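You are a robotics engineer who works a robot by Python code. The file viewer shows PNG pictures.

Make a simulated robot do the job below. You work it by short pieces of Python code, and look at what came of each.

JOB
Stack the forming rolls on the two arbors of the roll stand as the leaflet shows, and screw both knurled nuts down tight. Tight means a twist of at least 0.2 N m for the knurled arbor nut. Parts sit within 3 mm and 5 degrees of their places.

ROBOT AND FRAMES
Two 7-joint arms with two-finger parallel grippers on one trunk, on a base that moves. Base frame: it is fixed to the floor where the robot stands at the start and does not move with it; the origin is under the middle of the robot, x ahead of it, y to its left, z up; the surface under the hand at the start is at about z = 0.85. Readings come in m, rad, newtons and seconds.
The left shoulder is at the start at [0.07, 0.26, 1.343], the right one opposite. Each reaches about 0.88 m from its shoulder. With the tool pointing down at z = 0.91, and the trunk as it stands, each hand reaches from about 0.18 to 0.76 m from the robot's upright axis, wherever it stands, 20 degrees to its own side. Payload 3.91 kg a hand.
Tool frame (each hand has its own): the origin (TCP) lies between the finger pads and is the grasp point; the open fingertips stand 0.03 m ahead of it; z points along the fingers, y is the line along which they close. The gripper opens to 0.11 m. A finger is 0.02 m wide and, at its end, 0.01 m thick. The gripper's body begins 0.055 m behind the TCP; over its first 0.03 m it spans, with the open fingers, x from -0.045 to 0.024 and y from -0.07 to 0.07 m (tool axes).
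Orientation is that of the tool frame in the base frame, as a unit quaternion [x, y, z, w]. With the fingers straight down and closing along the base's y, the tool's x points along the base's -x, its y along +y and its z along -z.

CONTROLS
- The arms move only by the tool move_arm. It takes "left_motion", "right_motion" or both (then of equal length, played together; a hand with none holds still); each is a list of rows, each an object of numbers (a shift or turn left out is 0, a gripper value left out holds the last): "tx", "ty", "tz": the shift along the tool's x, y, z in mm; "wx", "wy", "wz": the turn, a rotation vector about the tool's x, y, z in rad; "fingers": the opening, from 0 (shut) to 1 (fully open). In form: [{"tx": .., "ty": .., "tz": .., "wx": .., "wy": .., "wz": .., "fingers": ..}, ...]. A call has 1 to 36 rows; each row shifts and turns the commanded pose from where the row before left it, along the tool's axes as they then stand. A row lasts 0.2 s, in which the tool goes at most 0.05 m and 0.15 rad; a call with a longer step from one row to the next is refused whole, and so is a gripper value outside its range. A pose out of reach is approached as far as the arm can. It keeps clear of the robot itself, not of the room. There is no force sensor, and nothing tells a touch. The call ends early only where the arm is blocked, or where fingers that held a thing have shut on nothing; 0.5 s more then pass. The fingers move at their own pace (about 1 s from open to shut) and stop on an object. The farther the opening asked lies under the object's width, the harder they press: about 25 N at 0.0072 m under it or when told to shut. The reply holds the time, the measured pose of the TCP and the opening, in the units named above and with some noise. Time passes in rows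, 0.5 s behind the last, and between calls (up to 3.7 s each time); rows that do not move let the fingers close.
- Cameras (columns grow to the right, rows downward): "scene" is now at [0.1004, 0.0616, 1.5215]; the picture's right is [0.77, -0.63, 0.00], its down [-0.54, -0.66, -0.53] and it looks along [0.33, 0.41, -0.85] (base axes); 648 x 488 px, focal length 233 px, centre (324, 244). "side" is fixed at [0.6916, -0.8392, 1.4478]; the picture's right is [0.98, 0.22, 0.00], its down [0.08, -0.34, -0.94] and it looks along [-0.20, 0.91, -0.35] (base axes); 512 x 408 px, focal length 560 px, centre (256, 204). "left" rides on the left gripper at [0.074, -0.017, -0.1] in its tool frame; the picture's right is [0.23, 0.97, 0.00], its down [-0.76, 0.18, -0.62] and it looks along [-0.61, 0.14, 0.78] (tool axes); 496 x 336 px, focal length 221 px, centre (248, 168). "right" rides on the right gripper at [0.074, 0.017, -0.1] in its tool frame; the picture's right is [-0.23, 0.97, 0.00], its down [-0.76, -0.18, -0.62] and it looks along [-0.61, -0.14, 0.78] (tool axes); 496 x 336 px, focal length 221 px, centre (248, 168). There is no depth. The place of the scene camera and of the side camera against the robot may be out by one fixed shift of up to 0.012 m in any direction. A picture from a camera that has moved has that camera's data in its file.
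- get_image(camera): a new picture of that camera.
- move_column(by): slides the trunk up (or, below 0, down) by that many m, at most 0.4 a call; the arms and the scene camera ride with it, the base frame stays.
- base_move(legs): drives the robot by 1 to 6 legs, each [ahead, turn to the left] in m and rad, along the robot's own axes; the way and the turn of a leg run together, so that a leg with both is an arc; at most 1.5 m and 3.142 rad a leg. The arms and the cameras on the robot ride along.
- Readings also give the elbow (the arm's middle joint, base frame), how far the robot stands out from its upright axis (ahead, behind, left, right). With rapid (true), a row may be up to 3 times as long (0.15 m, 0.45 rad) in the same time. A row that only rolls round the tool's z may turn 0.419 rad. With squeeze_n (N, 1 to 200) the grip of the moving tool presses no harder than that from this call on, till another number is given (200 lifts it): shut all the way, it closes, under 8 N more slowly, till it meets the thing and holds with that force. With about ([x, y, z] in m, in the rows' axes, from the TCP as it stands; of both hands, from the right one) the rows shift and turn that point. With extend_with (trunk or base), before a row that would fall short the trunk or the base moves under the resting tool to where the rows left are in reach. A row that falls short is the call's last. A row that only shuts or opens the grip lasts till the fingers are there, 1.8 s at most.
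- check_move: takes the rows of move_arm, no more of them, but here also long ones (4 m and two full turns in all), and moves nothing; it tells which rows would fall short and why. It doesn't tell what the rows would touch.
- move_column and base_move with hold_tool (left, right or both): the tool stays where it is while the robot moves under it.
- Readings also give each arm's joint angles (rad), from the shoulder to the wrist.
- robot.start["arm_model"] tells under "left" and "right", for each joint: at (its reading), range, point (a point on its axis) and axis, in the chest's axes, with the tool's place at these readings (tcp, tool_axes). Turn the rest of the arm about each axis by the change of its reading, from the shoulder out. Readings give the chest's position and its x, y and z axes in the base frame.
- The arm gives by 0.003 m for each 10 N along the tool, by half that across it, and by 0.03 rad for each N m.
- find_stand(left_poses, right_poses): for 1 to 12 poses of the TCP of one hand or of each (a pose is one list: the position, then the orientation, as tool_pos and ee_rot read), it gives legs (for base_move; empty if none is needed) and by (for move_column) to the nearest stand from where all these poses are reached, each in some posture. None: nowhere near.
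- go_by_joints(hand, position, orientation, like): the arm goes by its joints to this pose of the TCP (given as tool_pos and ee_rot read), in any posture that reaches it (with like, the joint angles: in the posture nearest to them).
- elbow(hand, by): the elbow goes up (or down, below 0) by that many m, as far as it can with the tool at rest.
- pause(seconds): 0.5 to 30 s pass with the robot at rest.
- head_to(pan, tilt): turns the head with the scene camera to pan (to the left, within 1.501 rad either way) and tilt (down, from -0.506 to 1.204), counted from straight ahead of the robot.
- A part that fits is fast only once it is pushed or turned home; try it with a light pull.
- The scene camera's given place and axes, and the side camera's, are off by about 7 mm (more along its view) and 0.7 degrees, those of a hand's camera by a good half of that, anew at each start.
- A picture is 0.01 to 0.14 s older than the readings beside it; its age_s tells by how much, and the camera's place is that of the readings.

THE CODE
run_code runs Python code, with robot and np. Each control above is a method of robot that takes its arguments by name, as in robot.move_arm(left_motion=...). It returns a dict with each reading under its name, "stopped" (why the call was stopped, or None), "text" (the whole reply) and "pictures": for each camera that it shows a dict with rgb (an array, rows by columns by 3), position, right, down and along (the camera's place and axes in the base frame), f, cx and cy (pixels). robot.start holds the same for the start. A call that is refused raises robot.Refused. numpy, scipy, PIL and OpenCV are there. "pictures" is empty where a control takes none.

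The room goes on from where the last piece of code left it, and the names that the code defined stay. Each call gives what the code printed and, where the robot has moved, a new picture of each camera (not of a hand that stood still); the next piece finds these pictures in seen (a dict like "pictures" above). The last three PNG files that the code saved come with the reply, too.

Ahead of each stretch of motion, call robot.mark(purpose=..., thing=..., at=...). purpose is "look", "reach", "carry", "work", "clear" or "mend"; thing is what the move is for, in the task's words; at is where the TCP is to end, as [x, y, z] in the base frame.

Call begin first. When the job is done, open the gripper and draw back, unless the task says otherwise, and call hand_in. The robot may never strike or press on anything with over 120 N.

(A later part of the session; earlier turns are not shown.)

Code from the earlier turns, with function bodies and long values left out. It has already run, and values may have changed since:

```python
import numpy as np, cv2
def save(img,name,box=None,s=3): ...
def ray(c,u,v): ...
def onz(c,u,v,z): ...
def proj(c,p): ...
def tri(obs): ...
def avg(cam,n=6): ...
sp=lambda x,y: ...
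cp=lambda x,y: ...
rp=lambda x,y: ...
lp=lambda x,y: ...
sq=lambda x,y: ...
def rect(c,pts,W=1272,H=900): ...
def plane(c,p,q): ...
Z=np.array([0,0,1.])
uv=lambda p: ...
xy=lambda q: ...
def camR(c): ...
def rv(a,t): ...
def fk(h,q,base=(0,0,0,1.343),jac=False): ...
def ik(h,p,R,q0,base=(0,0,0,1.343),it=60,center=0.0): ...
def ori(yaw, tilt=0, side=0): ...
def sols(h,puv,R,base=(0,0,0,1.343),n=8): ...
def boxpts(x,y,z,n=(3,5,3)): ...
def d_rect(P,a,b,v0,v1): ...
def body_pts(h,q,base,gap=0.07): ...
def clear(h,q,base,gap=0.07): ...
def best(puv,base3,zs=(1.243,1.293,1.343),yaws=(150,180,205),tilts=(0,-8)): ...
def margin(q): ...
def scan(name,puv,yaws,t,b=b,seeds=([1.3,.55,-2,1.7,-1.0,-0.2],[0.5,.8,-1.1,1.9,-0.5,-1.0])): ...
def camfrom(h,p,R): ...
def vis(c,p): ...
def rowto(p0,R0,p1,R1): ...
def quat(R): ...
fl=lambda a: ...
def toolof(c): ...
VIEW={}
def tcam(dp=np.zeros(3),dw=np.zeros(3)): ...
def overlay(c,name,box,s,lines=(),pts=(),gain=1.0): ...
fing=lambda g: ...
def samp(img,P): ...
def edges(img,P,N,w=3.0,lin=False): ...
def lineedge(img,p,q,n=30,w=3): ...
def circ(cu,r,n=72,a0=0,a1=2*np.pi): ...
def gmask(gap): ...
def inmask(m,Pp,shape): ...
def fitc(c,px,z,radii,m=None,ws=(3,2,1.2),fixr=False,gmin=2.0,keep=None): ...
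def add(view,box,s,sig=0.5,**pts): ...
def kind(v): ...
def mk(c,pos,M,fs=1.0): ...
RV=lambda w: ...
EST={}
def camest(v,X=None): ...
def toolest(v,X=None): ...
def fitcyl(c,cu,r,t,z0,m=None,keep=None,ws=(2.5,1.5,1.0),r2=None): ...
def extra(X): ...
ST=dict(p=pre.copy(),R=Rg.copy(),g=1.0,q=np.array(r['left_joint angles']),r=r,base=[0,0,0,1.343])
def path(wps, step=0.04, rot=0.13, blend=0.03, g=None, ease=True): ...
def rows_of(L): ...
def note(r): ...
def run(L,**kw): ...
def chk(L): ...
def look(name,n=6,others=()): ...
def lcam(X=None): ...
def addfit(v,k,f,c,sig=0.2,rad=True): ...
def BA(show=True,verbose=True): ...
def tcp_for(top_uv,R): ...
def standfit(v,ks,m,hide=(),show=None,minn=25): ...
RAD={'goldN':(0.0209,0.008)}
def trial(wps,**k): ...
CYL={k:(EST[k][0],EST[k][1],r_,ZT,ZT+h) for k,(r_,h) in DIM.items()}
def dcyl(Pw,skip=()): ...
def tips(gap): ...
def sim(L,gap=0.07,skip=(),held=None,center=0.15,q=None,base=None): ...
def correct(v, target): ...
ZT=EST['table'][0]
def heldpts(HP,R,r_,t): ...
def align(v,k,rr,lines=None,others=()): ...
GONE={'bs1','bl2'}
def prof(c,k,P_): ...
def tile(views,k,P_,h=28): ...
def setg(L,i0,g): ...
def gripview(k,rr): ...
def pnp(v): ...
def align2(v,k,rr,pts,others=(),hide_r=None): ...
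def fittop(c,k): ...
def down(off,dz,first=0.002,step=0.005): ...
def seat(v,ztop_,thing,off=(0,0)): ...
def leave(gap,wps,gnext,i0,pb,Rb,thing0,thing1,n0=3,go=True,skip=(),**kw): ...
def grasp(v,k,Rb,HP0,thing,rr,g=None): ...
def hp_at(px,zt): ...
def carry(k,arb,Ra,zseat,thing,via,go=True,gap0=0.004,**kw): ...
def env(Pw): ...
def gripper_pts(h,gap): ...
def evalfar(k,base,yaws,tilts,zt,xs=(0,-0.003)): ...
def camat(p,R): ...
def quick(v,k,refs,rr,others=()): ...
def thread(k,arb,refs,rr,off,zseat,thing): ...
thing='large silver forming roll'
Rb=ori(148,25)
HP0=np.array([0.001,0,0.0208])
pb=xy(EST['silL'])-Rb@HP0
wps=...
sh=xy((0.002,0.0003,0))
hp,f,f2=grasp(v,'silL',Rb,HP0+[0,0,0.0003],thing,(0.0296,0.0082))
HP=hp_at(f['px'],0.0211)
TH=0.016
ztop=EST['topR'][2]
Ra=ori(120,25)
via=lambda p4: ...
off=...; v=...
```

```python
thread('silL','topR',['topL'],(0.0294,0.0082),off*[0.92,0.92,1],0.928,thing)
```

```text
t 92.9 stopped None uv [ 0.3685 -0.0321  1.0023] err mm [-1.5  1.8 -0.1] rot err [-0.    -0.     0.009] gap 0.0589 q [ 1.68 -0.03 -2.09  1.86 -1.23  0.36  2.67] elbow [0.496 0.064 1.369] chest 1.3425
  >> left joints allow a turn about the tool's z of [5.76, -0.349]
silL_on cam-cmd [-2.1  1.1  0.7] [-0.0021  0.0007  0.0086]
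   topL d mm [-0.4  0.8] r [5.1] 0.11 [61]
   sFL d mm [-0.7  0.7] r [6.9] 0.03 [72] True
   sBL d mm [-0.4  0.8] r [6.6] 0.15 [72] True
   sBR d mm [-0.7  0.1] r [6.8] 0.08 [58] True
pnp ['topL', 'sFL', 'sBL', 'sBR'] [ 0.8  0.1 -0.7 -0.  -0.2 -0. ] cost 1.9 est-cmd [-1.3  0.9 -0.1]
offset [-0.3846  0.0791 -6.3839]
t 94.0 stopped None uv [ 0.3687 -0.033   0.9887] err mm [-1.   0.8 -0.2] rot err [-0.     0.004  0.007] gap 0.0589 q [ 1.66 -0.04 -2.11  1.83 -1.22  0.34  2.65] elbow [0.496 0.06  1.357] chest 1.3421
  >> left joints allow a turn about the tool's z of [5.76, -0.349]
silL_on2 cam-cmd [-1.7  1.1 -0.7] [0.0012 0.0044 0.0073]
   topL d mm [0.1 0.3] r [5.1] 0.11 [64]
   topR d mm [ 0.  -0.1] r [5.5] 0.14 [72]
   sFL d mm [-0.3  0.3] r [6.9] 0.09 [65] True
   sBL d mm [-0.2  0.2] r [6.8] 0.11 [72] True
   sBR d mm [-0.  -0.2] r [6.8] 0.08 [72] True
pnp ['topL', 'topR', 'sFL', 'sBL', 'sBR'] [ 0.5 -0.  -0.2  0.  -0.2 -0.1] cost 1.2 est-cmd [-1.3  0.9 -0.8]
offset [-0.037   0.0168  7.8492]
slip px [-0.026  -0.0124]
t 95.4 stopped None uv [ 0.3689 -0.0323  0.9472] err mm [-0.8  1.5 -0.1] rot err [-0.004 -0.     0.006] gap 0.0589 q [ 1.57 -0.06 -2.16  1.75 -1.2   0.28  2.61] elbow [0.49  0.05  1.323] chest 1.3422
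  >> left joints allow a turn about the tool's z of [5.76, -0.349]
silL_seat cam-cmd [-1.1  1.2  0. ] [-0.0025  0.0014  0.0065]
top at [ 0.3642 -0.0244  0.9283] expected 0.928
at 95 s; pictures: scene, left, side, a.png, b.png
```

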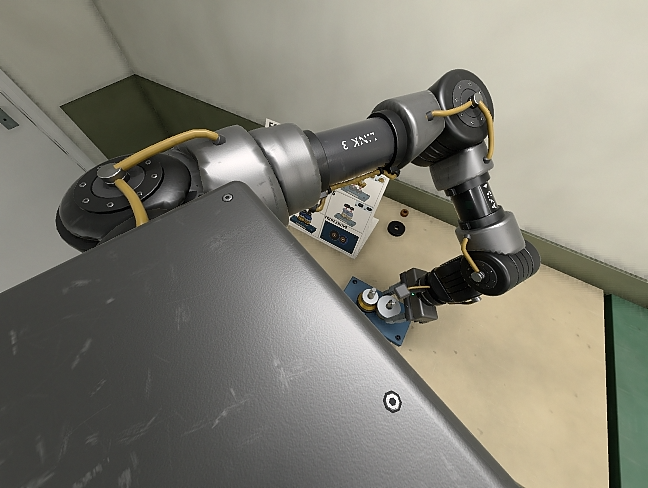

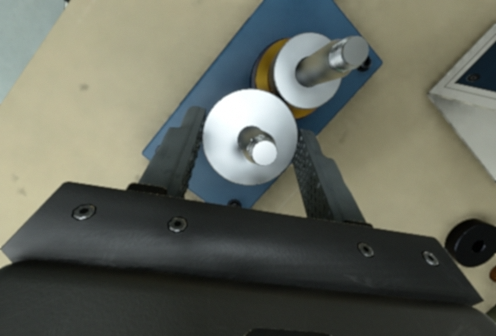

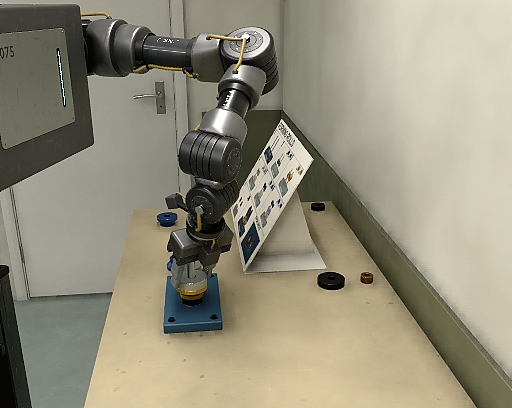

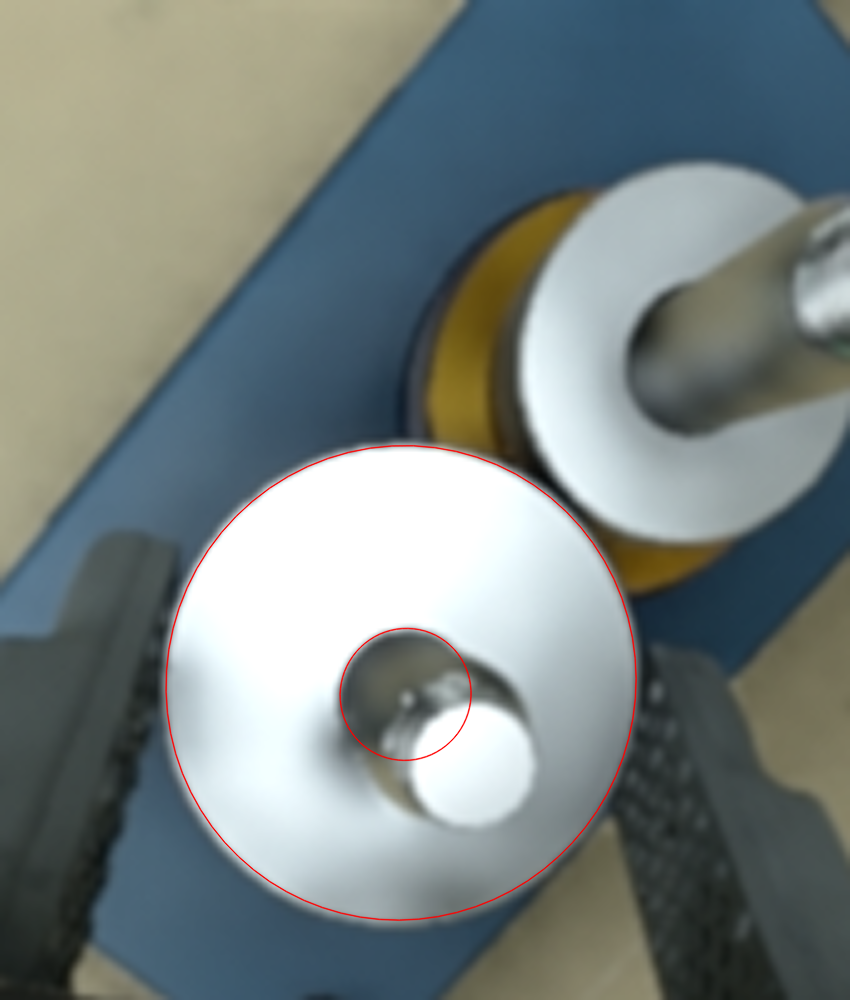

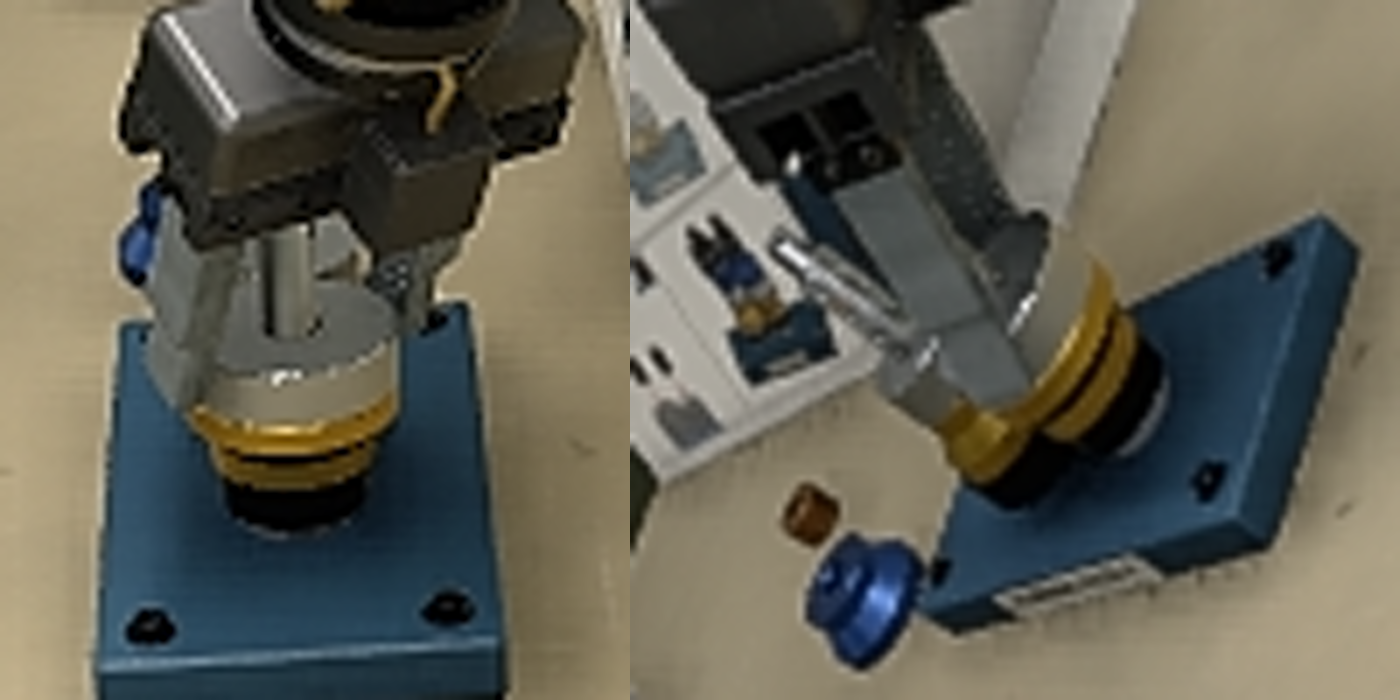

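```python
CYL['silL']=(*EST['topR'][:2],.0296,0.911,0.928)
ST['p']=ST['p']+xy((-0.001,0.0005,0))
Rb=ori(120,12);HP0=np.array([0,0,0.0243]);pb=xy(EST['blueN'])-Rb@HP0
wps=[(ST['p']+xy((0.002,-0.003,0.08)),ST['R']),(xy((0.365,0.10,1.025)),ori(120,18)),(pb+xy((0.008,-0.008,0.065)),Rb),(pb+0.026*Z,Rb)]
thing='blue forming roll with the narrow top'
if leave(0.074,wps,0.064,5,pb,Rb,'large silver forming roll',thing,rot=0.14,blend=0.025):
    v='blueN_pre';c=look(v)
    F=standfit(v,('nut1','blueN','sFL','sBL'),gmask(0.064));pnp(v)
    overlay(c,'a.png',(0,0,496,250),3,sum([f['lines'] for f in F.values()],[]));
```

```text
min grip-leaf, grip-wall, arm-leaf, arm-wall, margin, ok [0.101 0.35  0.131 0.209 0.068 1.   ] at [11  2 11  8  8  0] of 12 q end [ 1.44  0.48 -2.36  2.31 -1.07 -0.46  2.59] {'silL': 0.007, 'silS': 0.014, 'goldN': 0.02, 'goldW': 0.009, 'blueN': 0.002}
every row is in reach 10
t 97.2 stopped None uv [ 0.3692 -0.0194  1.0279] err mm [-0.7 -0.6  1.6] rot err [-0.005 -0.     0.004] gap 0.0737 q [ 1.73  0.01 -2.06  1.94 -1.24  0.37  2.7 ] elbow [0.499 0.082 1.391] chest 1.3451
  >> left joints allow a turn about the tool's z of [5.76, -0.175]
t 98.9 stopped None uv [0.3368 0.1753 0.9216] err mm [-0.4  2.2 -2.4] rot err [0.003 0.005 0.   ] gap 0.0641 q [ 1.46  0.51 -2.28  2.38 -1.18 -0.42  2.65] elbow [0.522 0.268 1.283] chest 1.343
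  >> left joints allow a turn about the tool's z of [5.585, -0.349]
blueN_pre cam-cmd [ 0.2  1.6 -1.1] [ 0.0029  0.0058 -0.0012]
   nut1 d mm [-0.9  0.5] r [13.5  6.2] 0.17 [72, 72] True
   blueN d mm [-0.2  0.5] r [22.2  8.1] 0.1 [72, 72] True
pnp ['nut1', 'blueN'] [ 0.1 -0.2 -0.4  0.2 -0.2 -0.8] cost 3.0 est-cmd [ 0.2  1.4 -1.4]
at 99 s; pictures: scene, left, side, a.png
```

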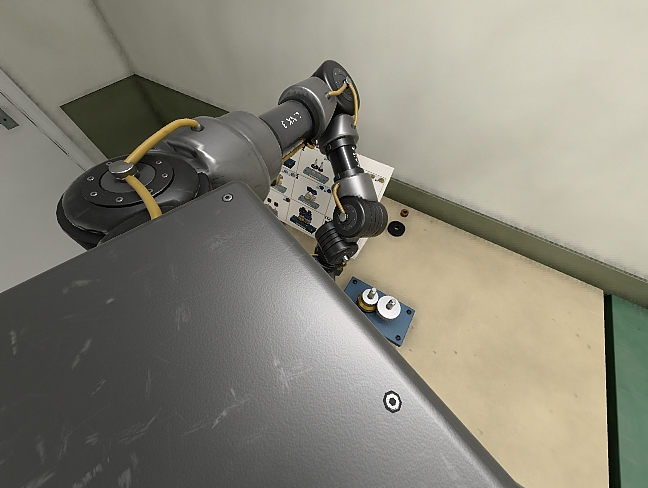

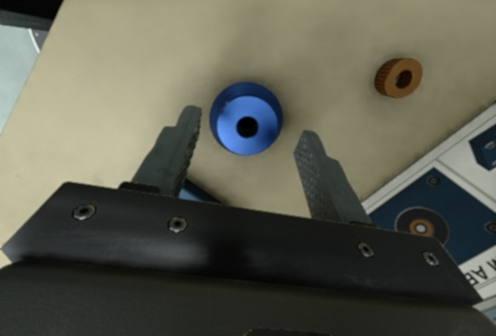

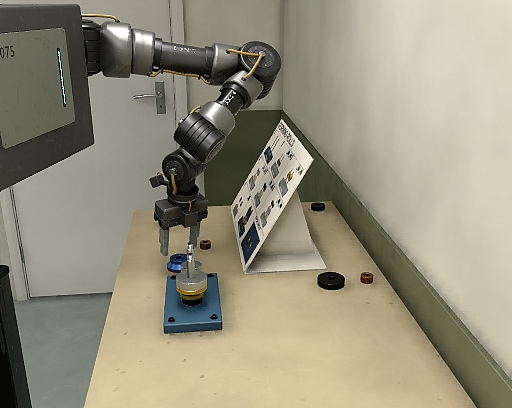

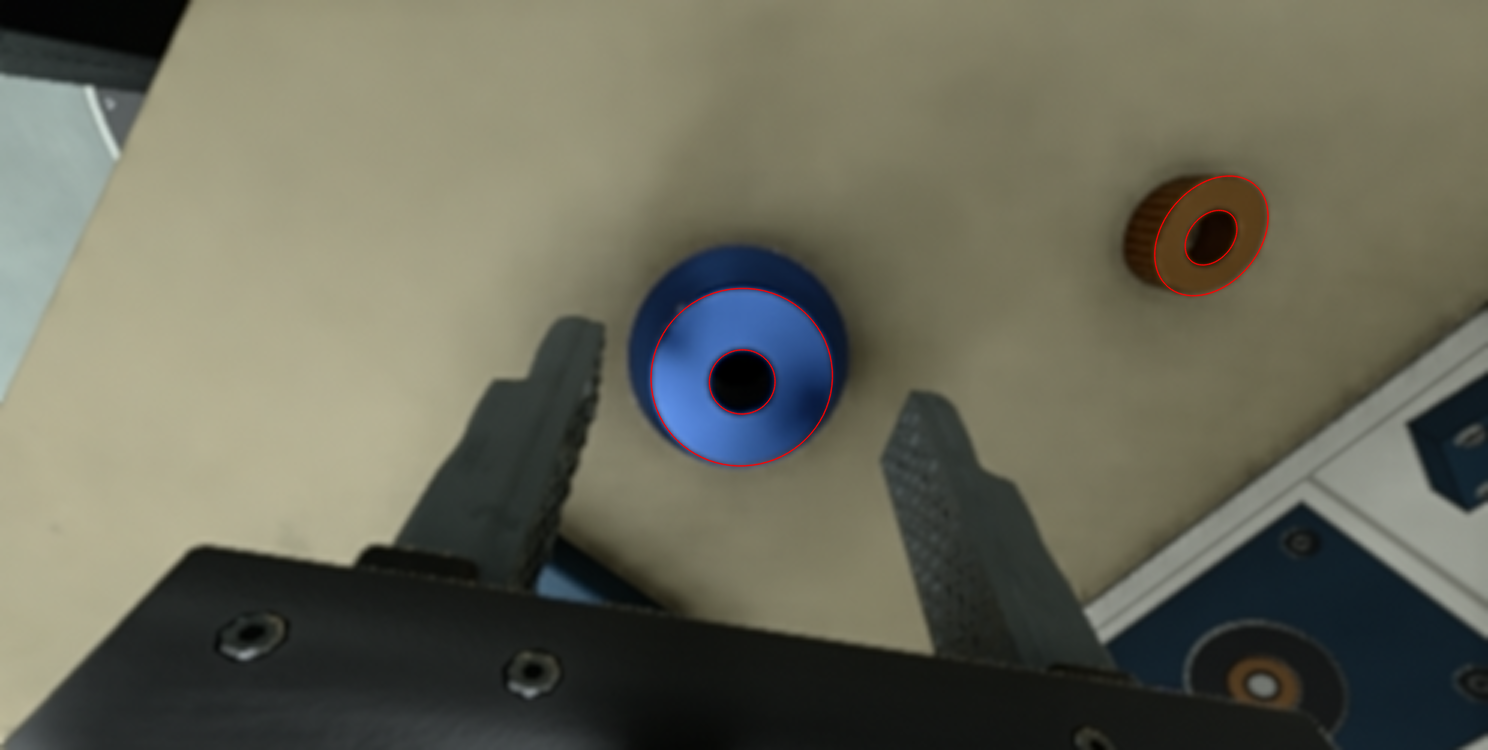

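```python
BA(['nut1','blueW','blueN','topL','topR'],verbose=False)
hp,f,f2=grasp(v,'blueN',Rb,HP0,thing,(0.0222,0.0082),g=0.06)
```

```text
cost 107.45103374068418 794 325
cam_left [-4.3 -1.7  2.8 -6.2 -3.  -1.3  0.5] +- [0.3 0.2 0.5 0.8 0.9 0.8 2.1]
gap [ 2.  -0.3 -0.6] +- [0.4 0.4 0.1]
blueN [334.7 177.6 874.4] +- [0.3 0.3 0.6]
blueW [298.3 445.8 874.3] +- [0.4 0.8 0.6]
nut1 [397.4 279.  865.2] +- [0.3 0.3 0.6]
topL [363.7  27.4 977.1] +- [0.1 0.2 0.4]
topR [363.7 -24.8 977.1] +- [0.1 0.2 0.4]
table [849.8] +- [0.6]
t 101.1 stopped None uv [0.3381 0.1732 0.8984] err mm [ 1.   1.5 -1.3] rot err [0.002 0.002 0.002] gap 0.0446 q [ 1.37  0.53 -2.24  2.31 -1.2  -0.45  2.59] elbow [0.516 0.279 1.256] chest 1.343
  >> left joints allow a turn about the tool's z of [5.585, -0.349]
blueN_grip cam-cmd [ 1.3  1.2 -0.6] [ 0.002  -0.0001  0.0019]
[0.3352 0.1779 0.8744] was [0.3347 0.1776 0.8744] [0.022  0.0081] [250.9317 135.3995] [52, 72] 0.1414325948467805
hole [250.8733 135.4664] [0.0081] 0.12119272893887992
in tool [ 0.0006 -0.0001  0.0251]
at 101 s; pictures: scene, left, side, a.png
```

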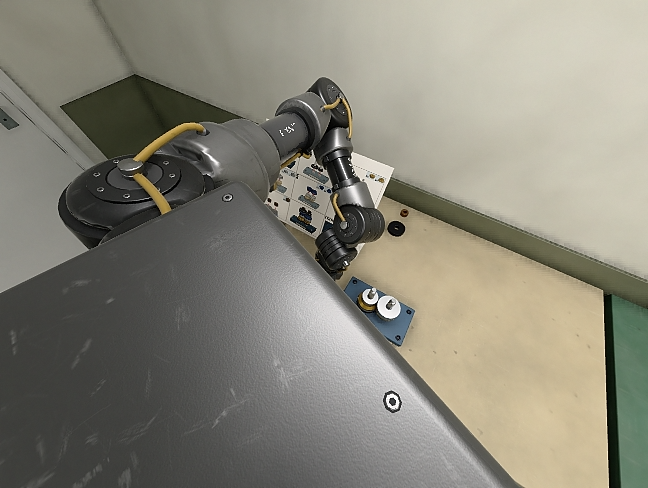

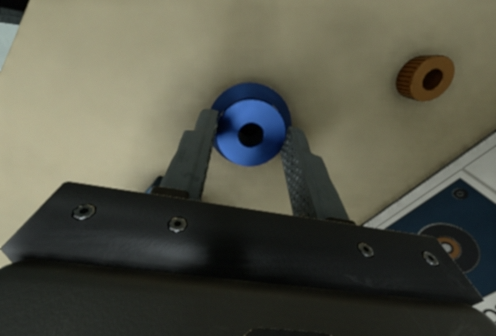

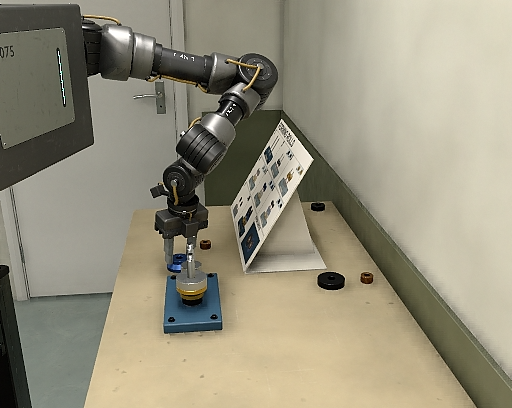

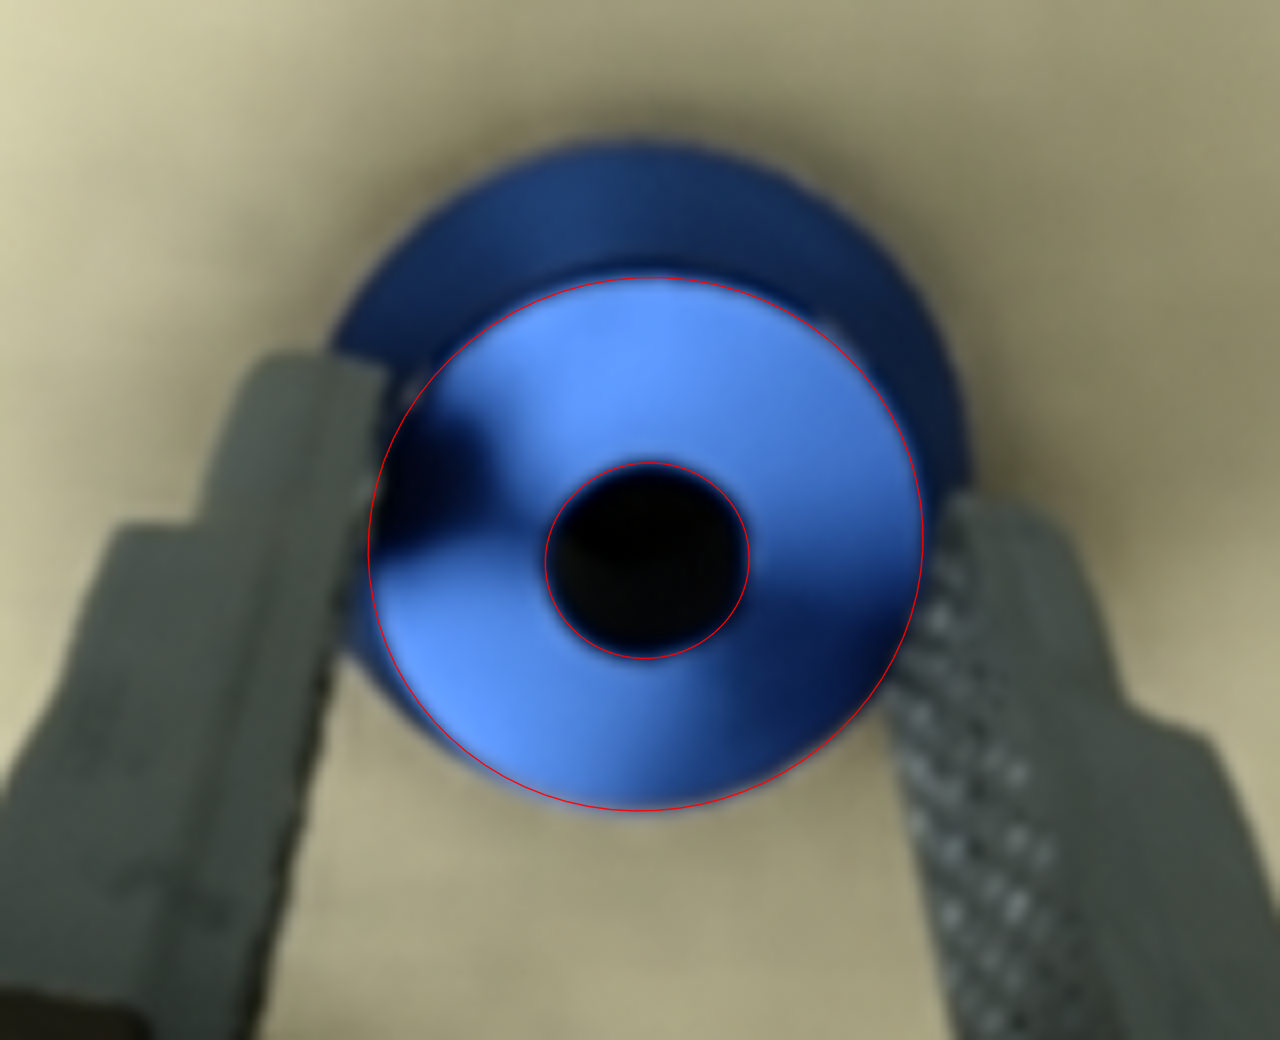

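```python
HP=hp_at(f['px'],0.0252);print(HP);TH=0.0245;HELD=heldpts(HP,Rb,0.0296,TH);HELD[:16]=heldpts(HP,Rb,0.0222,TH)[:16];GONE.add('blueN')
Ra=ori(110,12)
via=lambda p4:[(ST['p']+xy((0.006,0,0.04)),Rb),(xy((0.385,0.115,1.04)),ori(115,12)),(p4+xy((0.008,0.05,0.02)),Ra)]
if carry('blueN','topR',Ra,0.9525,thing,via,gap0=0.005,rot=0.14,blend=0.035,step=0.028):
    v='blueN_over';off,ez=quick(v,'topR',['topL'],(0.0221,0.0082))
```

```text
[ 0.0005 -0.0001  0.0252]
min grip-leaf, grip-wall, arm-leaf, arm-wall, margin, ok [0.113 0.349 0.131 0.21  0.076 1.   ] at [0 6 0 3 3 0] of 13 q end [ 1.81  0.02 -2.09  2.11 -1.1   0.15  2.69] {'arbL': 0.015, 'arbR': 0.021}
min grip-leaf, grip-wall, arm-leaf, arm-wall, margin, ok [0.175 0.367 0.227 0.239 0.324 1.   ] at [2 2 2 2 0 0] of 3 q end [ 1.68  0.   -2.15  2.03 -1.1   0.04  2.64] {'silL': 0.0, 'silS': 0.002, 'goldN': 0.018, 'goldW': 0.017, 'arbL': 0.015, 'arbR': 0.014}
every row is in reach 13
t 104.2 stopped None uv [ 0.3673 -0.0283  1.0298] err mm [ 2.6  1.8 -1. ] rot err [ 0.001  0.001 -0.001] gap 0.0446 q [ 1.76  0.05 -2.02  2.11 -1.19  0.13  2.68] elbow [0.502 0.093 1.399] chest 1.3433
  >> left joints allow a turn about the tool's z of [5.76, -0.349]
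blueN_over cam-cmd [ 3.   0.7 -1.2] [ 0.001   0.003  -0.0004]
   topL d mm [ 0.8 -0.1] r [5.1] 0.07 [72]
   sBL d mm [1.1 0.4] r [6.8] 0.07 [72] True
pnp ['topL', 'sBL'] [-1.   0.3 -0.  -0.3  0.2  0.1] cost 1.8 est-cmd [ 2.1  1.3 -1.3]
offset [ -1.087   -1.3478 -27.9219]
at 104 s; pictures: scene, left, side, a.png
```

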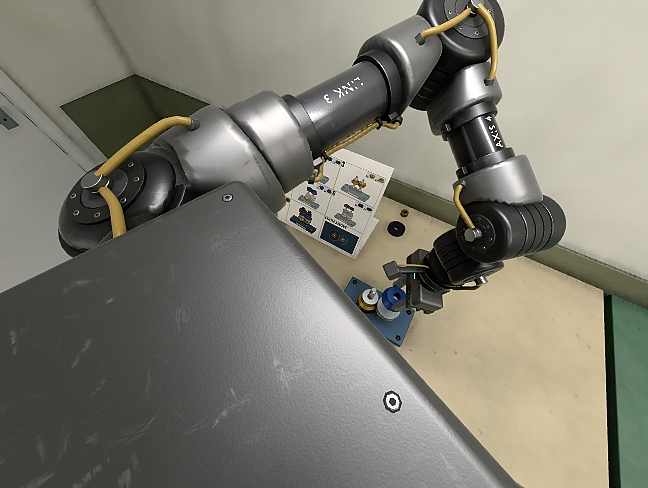

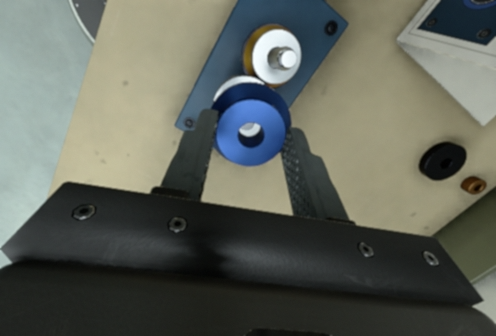

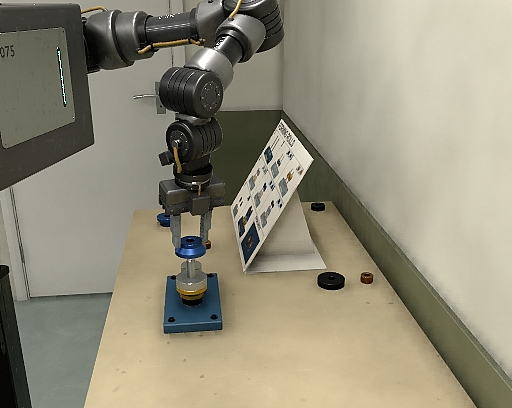

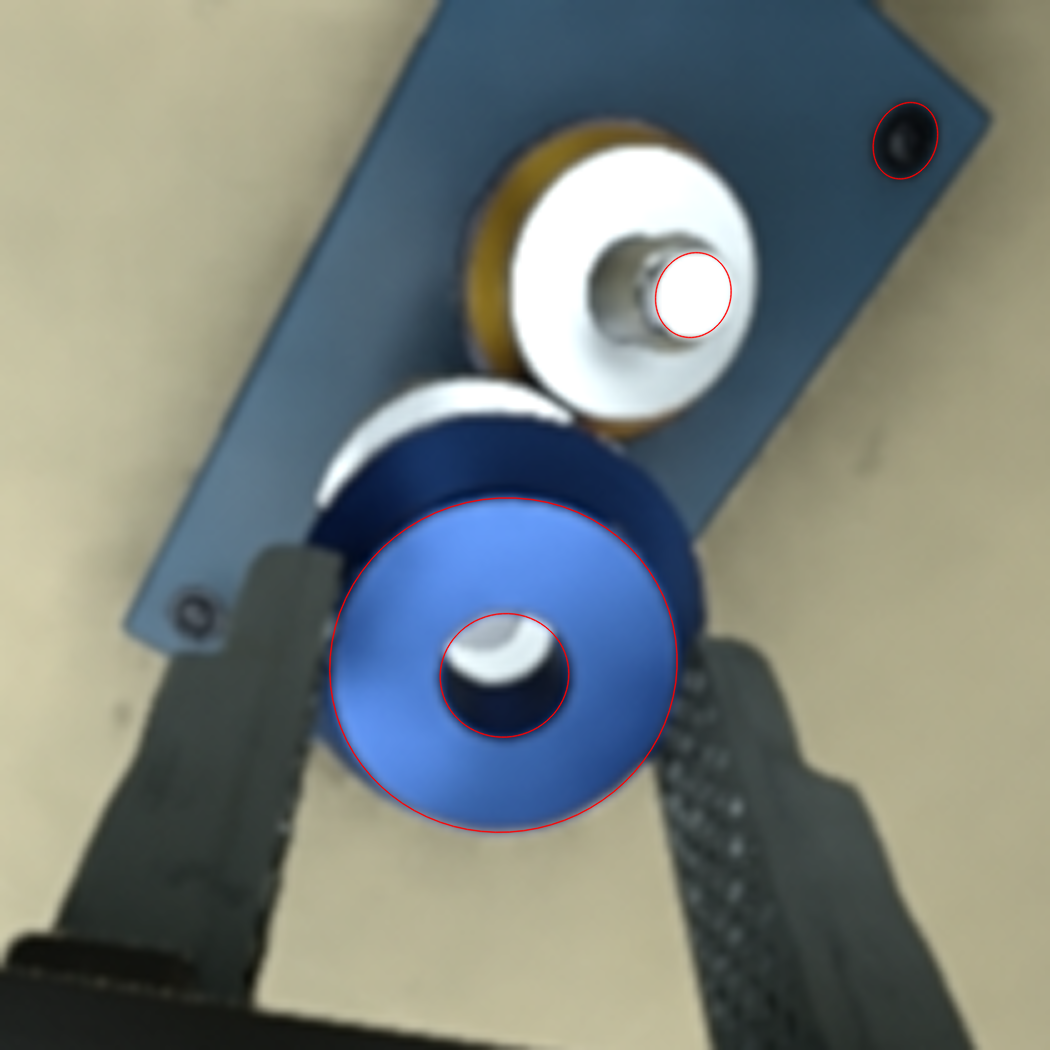

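```python
thread('blueN','topR',['topL'],(0.0221,0.0082),off*[0.92,0.92,1],0.952,thing)
```

```text
t 105.4 stopped None uv [ 0.366  -0.0309  1.0174] err mm [ 2.2  0.4 -0.5] rot err [ 0.001  0.001 -0.001] gap 0.0446 q [ 1.73  0.04 -2.04  2.09 -1.18  0.11  2.67] elbow [0.504 0.089 1.386] chest 1.3432
  >> left joints allow a turn about the tool's z of [5.76, -0.349]
blueN_on cam-cmd [ 3.4  0.1 -0.8] [0.0031 0.0015 0.0005]
   topL d mm [ 1.  -0.2] r [5.] 0.1 [66]
   sBL d mm [1.2 0.1] r [6.9] 0.11 [72] True
pnp ['topL', 'sBL'] [-1.5 -0.2  0.  -0.2  0.1  0.2] cost 1.7 est-cmd [ 2.   0.4 -0.8]
offset [  0.1034   0.8458 -15.5079]
t 106.6 stopped None uv [ 0.3655 -0.0302  1.0042] err mm [ 1.6  0.4 -0.2] rot err [-0.003  0.003 -0.   ] gap 0.0446 q [ 1.7   0.03 -2.06  2.07 -1.18  0.08  2.66] elbow [0.501 0.087 1.379] chest 1.3432
  >> left joints allow a turn about the tool's z of [5.76, -0.349]
blueN_on2 cam-cmd [ 1.  -1.7  0.6] [-0.001   0.0055  0.0012]
   topL d mm [-0.1 -0.9] r [5.] 0.12 [57]
   topR d mm [ 0.  -0.9] r [5.5] 0.06 [72]
   sBL d mm [ 0.1 -0.5] r [6.9] 0.09 [72] True
pnp ['topL', 'topR', 'sBL'] [-0.2  1.9 -0.6 -0.2  0.  -0.1] cost 2.8 est-cmd [1.4 0.2 0. ]
offset [ 0.5277  0.1732 -2.817 ]
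slip px [ 0.2757 -0.4083]
t 107.8 stopped None uv [ 0.365  -0.0293  0.9773] err mm [1.  1.2 1.3] rot err [ 0.001  0.003 -0.   ] gap 0.0446 q [ 1.64  0.02 -2.09  2.02 -1.17  0.03  2.63] elbow [0.501 0.083 1.355] chest 1.3434
  >> left joints allow a turn about the tool's z of [5.76, -0.349]
blueN_seat cam-cmd [ 1.  -0.2  2.9] [ 0.0026  0.005  -0.0007]
top at [ 0.3629 -0.0246  0.9536] expected 0.952
at 108 s; pictures: scene, left, side, a.png, b.png
```

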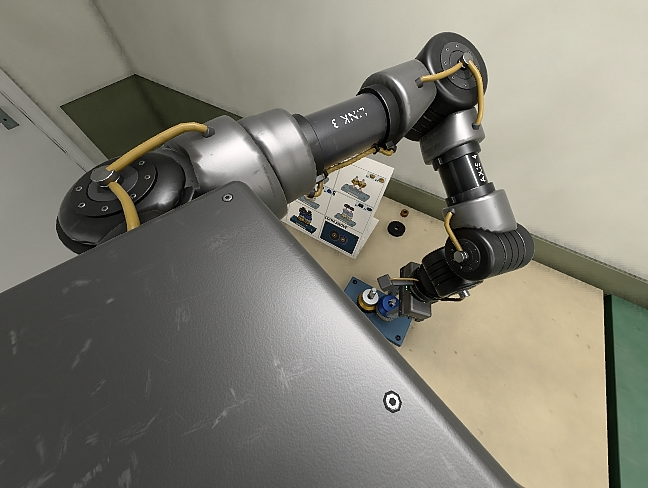

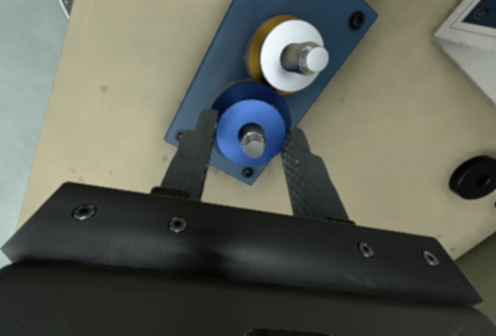

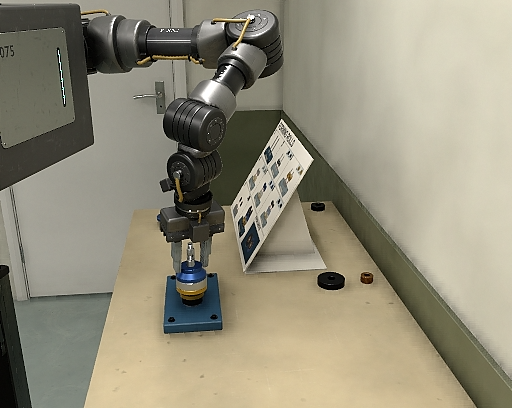

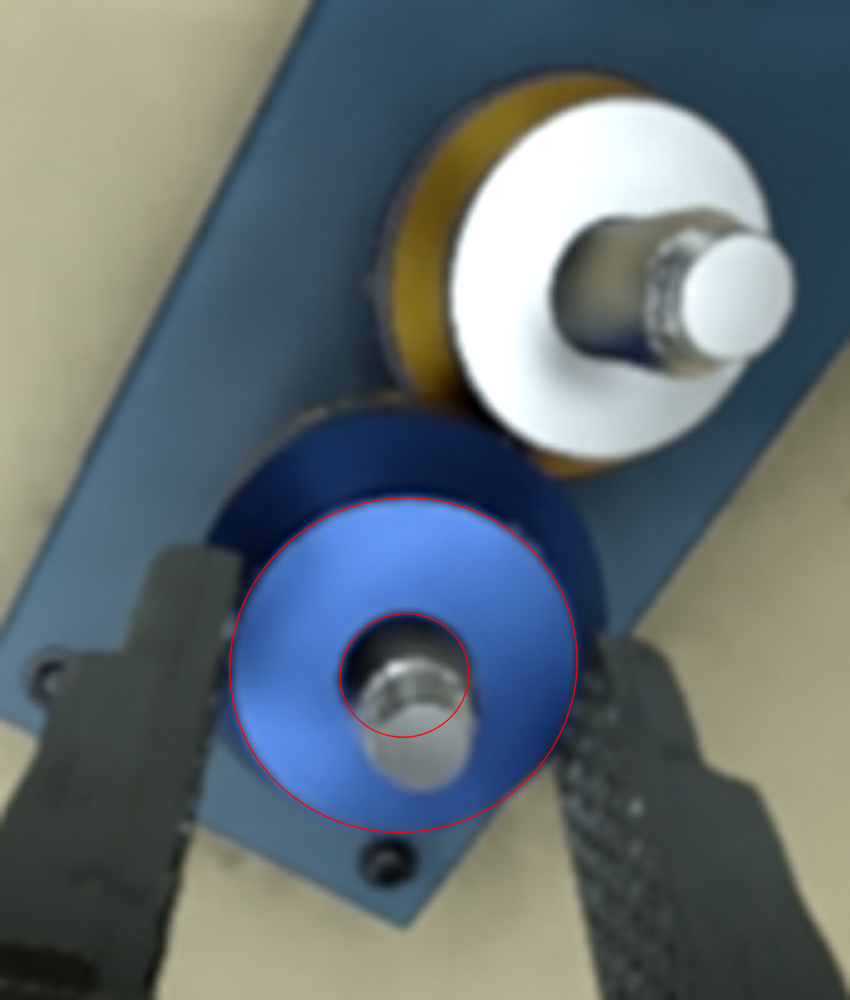

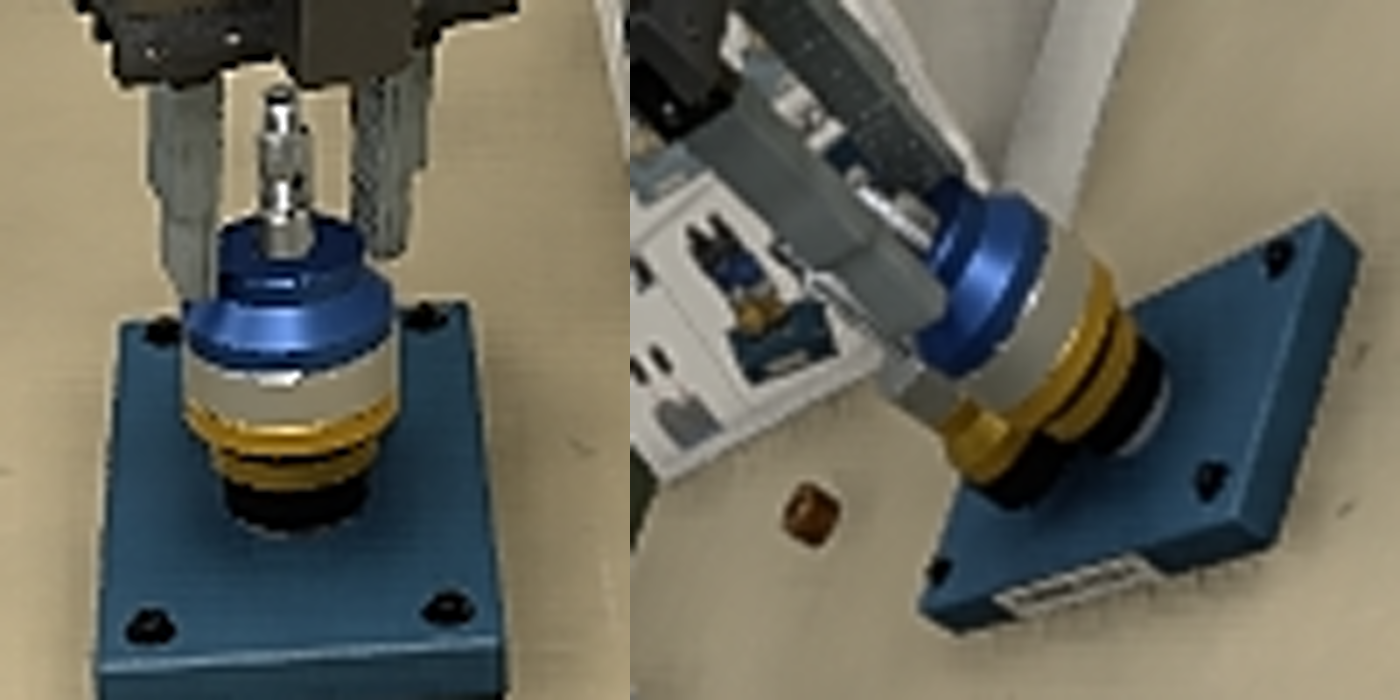

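```python
CYL['blueN']=(*EST['topR'][:2],.0223,0.928,0.953);CYL['blueNb']=(*EST['topR'][:2],.0296,0.928,0.936);CYL['blueW']=(*EST['blueW'][:2],.0285,ZT,EST['blueW'][2])
Rb=ori(160,24);HP0=np.array([0.001,0,0.0195]);pb=xy(EST['blueW'])-Rb@HP0
wps=[(ST['p']+xy((0.001,-0.001,0.055)),ST['R']),(xy((0.385,0.13,1.025)),ori(120,20)),(xy((0.36,0.32,0.985)),ori(145,24)),(pb+xy((0.006,-0.012,0.06)),Rb),(pb+0.03*Z,Rb)]
thing='blue forming roll with the wide top'
if leave(0.06,wps,0.076,5,pb,Rb,'blue forming roll with the narrow top',thing,n0=2,rot=0.14,blend=0.025):
    v='blueW_pre';c=look(v)
    F=standfit(v,('nut1','blueW'),gmask(0.076));pnp(v)
    overlay(c,'a.png',(0,0,496,250),3,sum([f['lines'] for f in F.values()],[]));
```

```text
min grip-leaf, grip-wall, arm-leaf, arm-wall, margin, ok [0.118 0.341 0.143 0.214 0.071 1.   ] at [ 6  6 17  6 13  0] of 18 q end [ 1.42  1.41 -2.37  2.04 -1.07 -0.2   2.12] {'silL': 0.017, 'blueN': 0.006, 'blueW': 0.01, 'arbL': 0.021, 'arbR': 0.02, 'blueNb': 0.009}
every row is in reach 16
t 109.4 stopped None uv [ 0.3662 -0.0223  1.0248] err mm [ 0.3  1.8 -0.7] rot err [-0.    -0.001  0.002] gap 0.0602 q [ 1.75  0.06 -2.04  2.12 -1.18  0.12  2.68] elbow [0.505 0.095 1.397] chest 1.3432
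  >> left joints allow a turn about the tool's z of [5.76, -0.349]
t 112.6 stopped None uv [0.3102 0.441  0.9212] err mm [ 3.6 -1.7 -0.5] rot err [-0.001  0.002  0.005] gap 0.0759 q [ 1.4   1.49 -2.19  2.11 -1.24 -0.18  2.14] elbow [0.322 0.558 1.315] chest 1.3413
  >> left joints allow a turn about the tool's z of [5.061, -0.873]
blueW_pre cam-cmd [ 4.2 -2.2  0.7] [-0.0015  0.0021  0.0036]
   blueW d mm [-0.  -0.3] r [28.2  8.1] 0.11 [72, 72] True
pnp ['blueW'] [-0.4  0.4 -0.7  0.1  0.  -0. ] cost 1.0 est-cmd [ 3.9 -1.7  0. ]
at 113 s; pictures: scene, left, side, a.png
```

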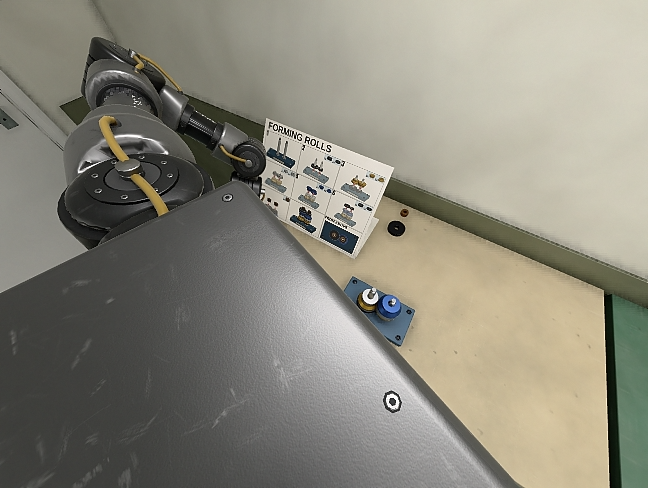

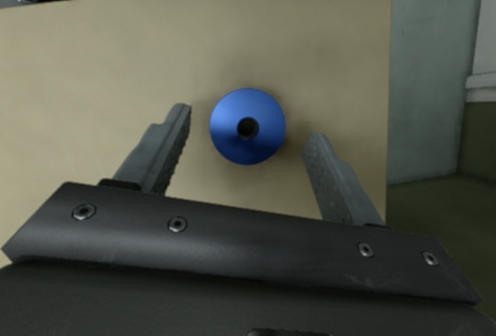

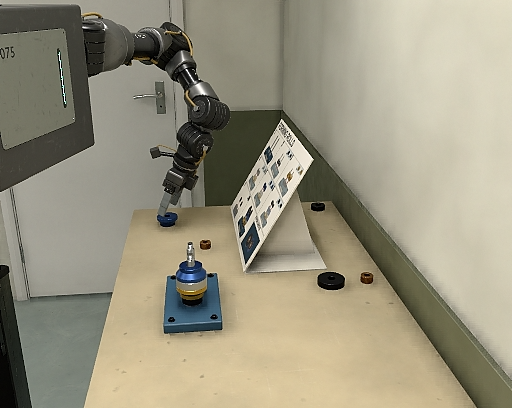

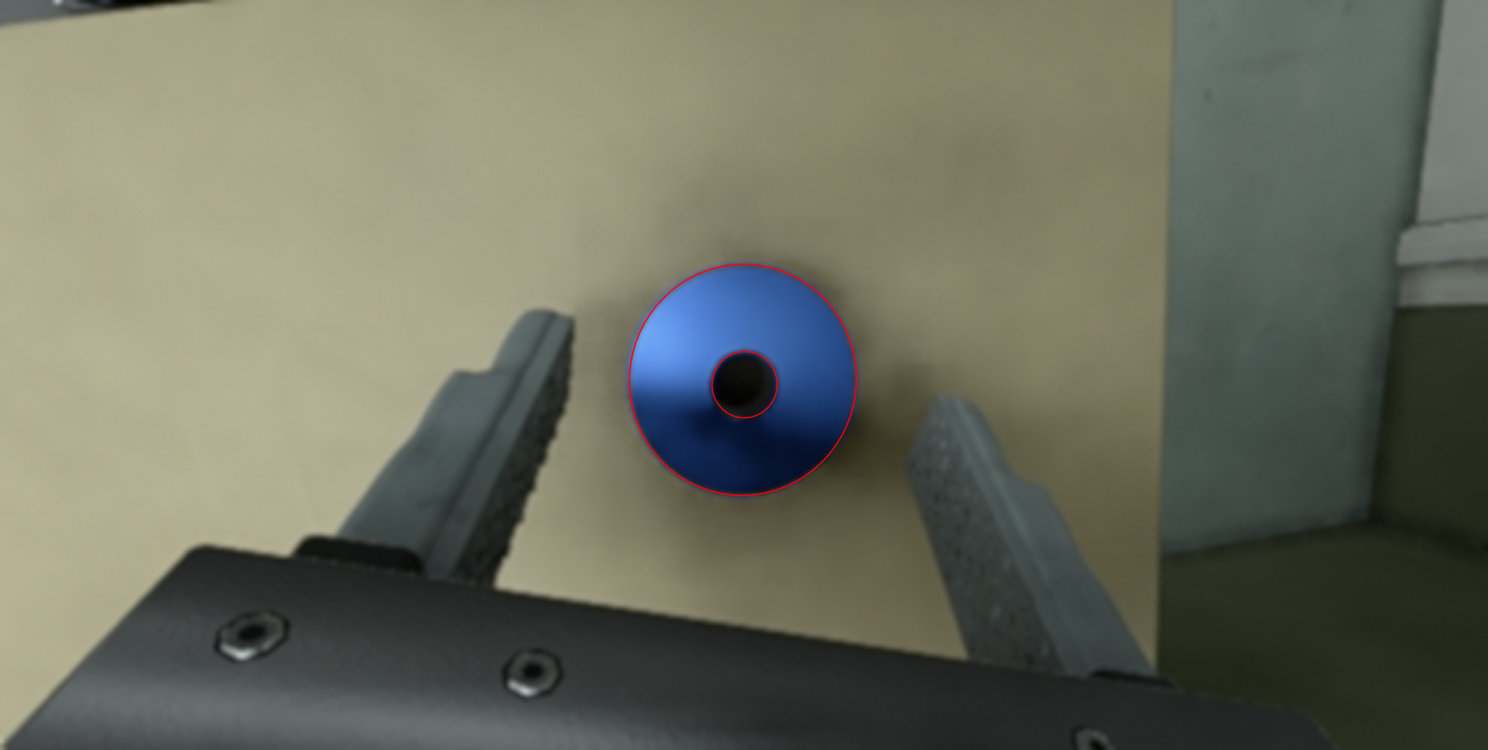

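```python
def correct(v,target,k=0.75): return target-k*(toolest(v)[0]-VIEW[v]['cmd'][0])
hp,f,f2=grasp(v,'blueW',Rb,HP0,thing,(0.0282,0.0082))
```

```text
t 115.2 stopped None uv [0.3062 0.4426 0.8915] err mm [ 2.5 -1.4 -0.2] rot err [-0.001  0.     0.005] gap 0.0562 q [ 1.3   1.43 -2.22  2.04 -1.11 -0.21  2.11] elbow [0.341 0.547 1.304] chest 1.3413
  >> left joints allow a turn about the tool's z of [5.061, -0.873]
blueW_grip cam-cmd [ 2.1 -0.2 -0. ] [-0.0001  0.0028  0.006 ]
[0.2977 0.4464 0.8743] was [0.2983 0.4458 0.8743] [0.0282 0.008 ] [251.6251 139.5627] [51, 72] 0.18129299533684606
hole [251.7059 139.4081] [0.008] 0.2040086517643147
in tool [0.001  0.0001 0.0194]
at 115 s; pictures: scene, left, side, a.png
```

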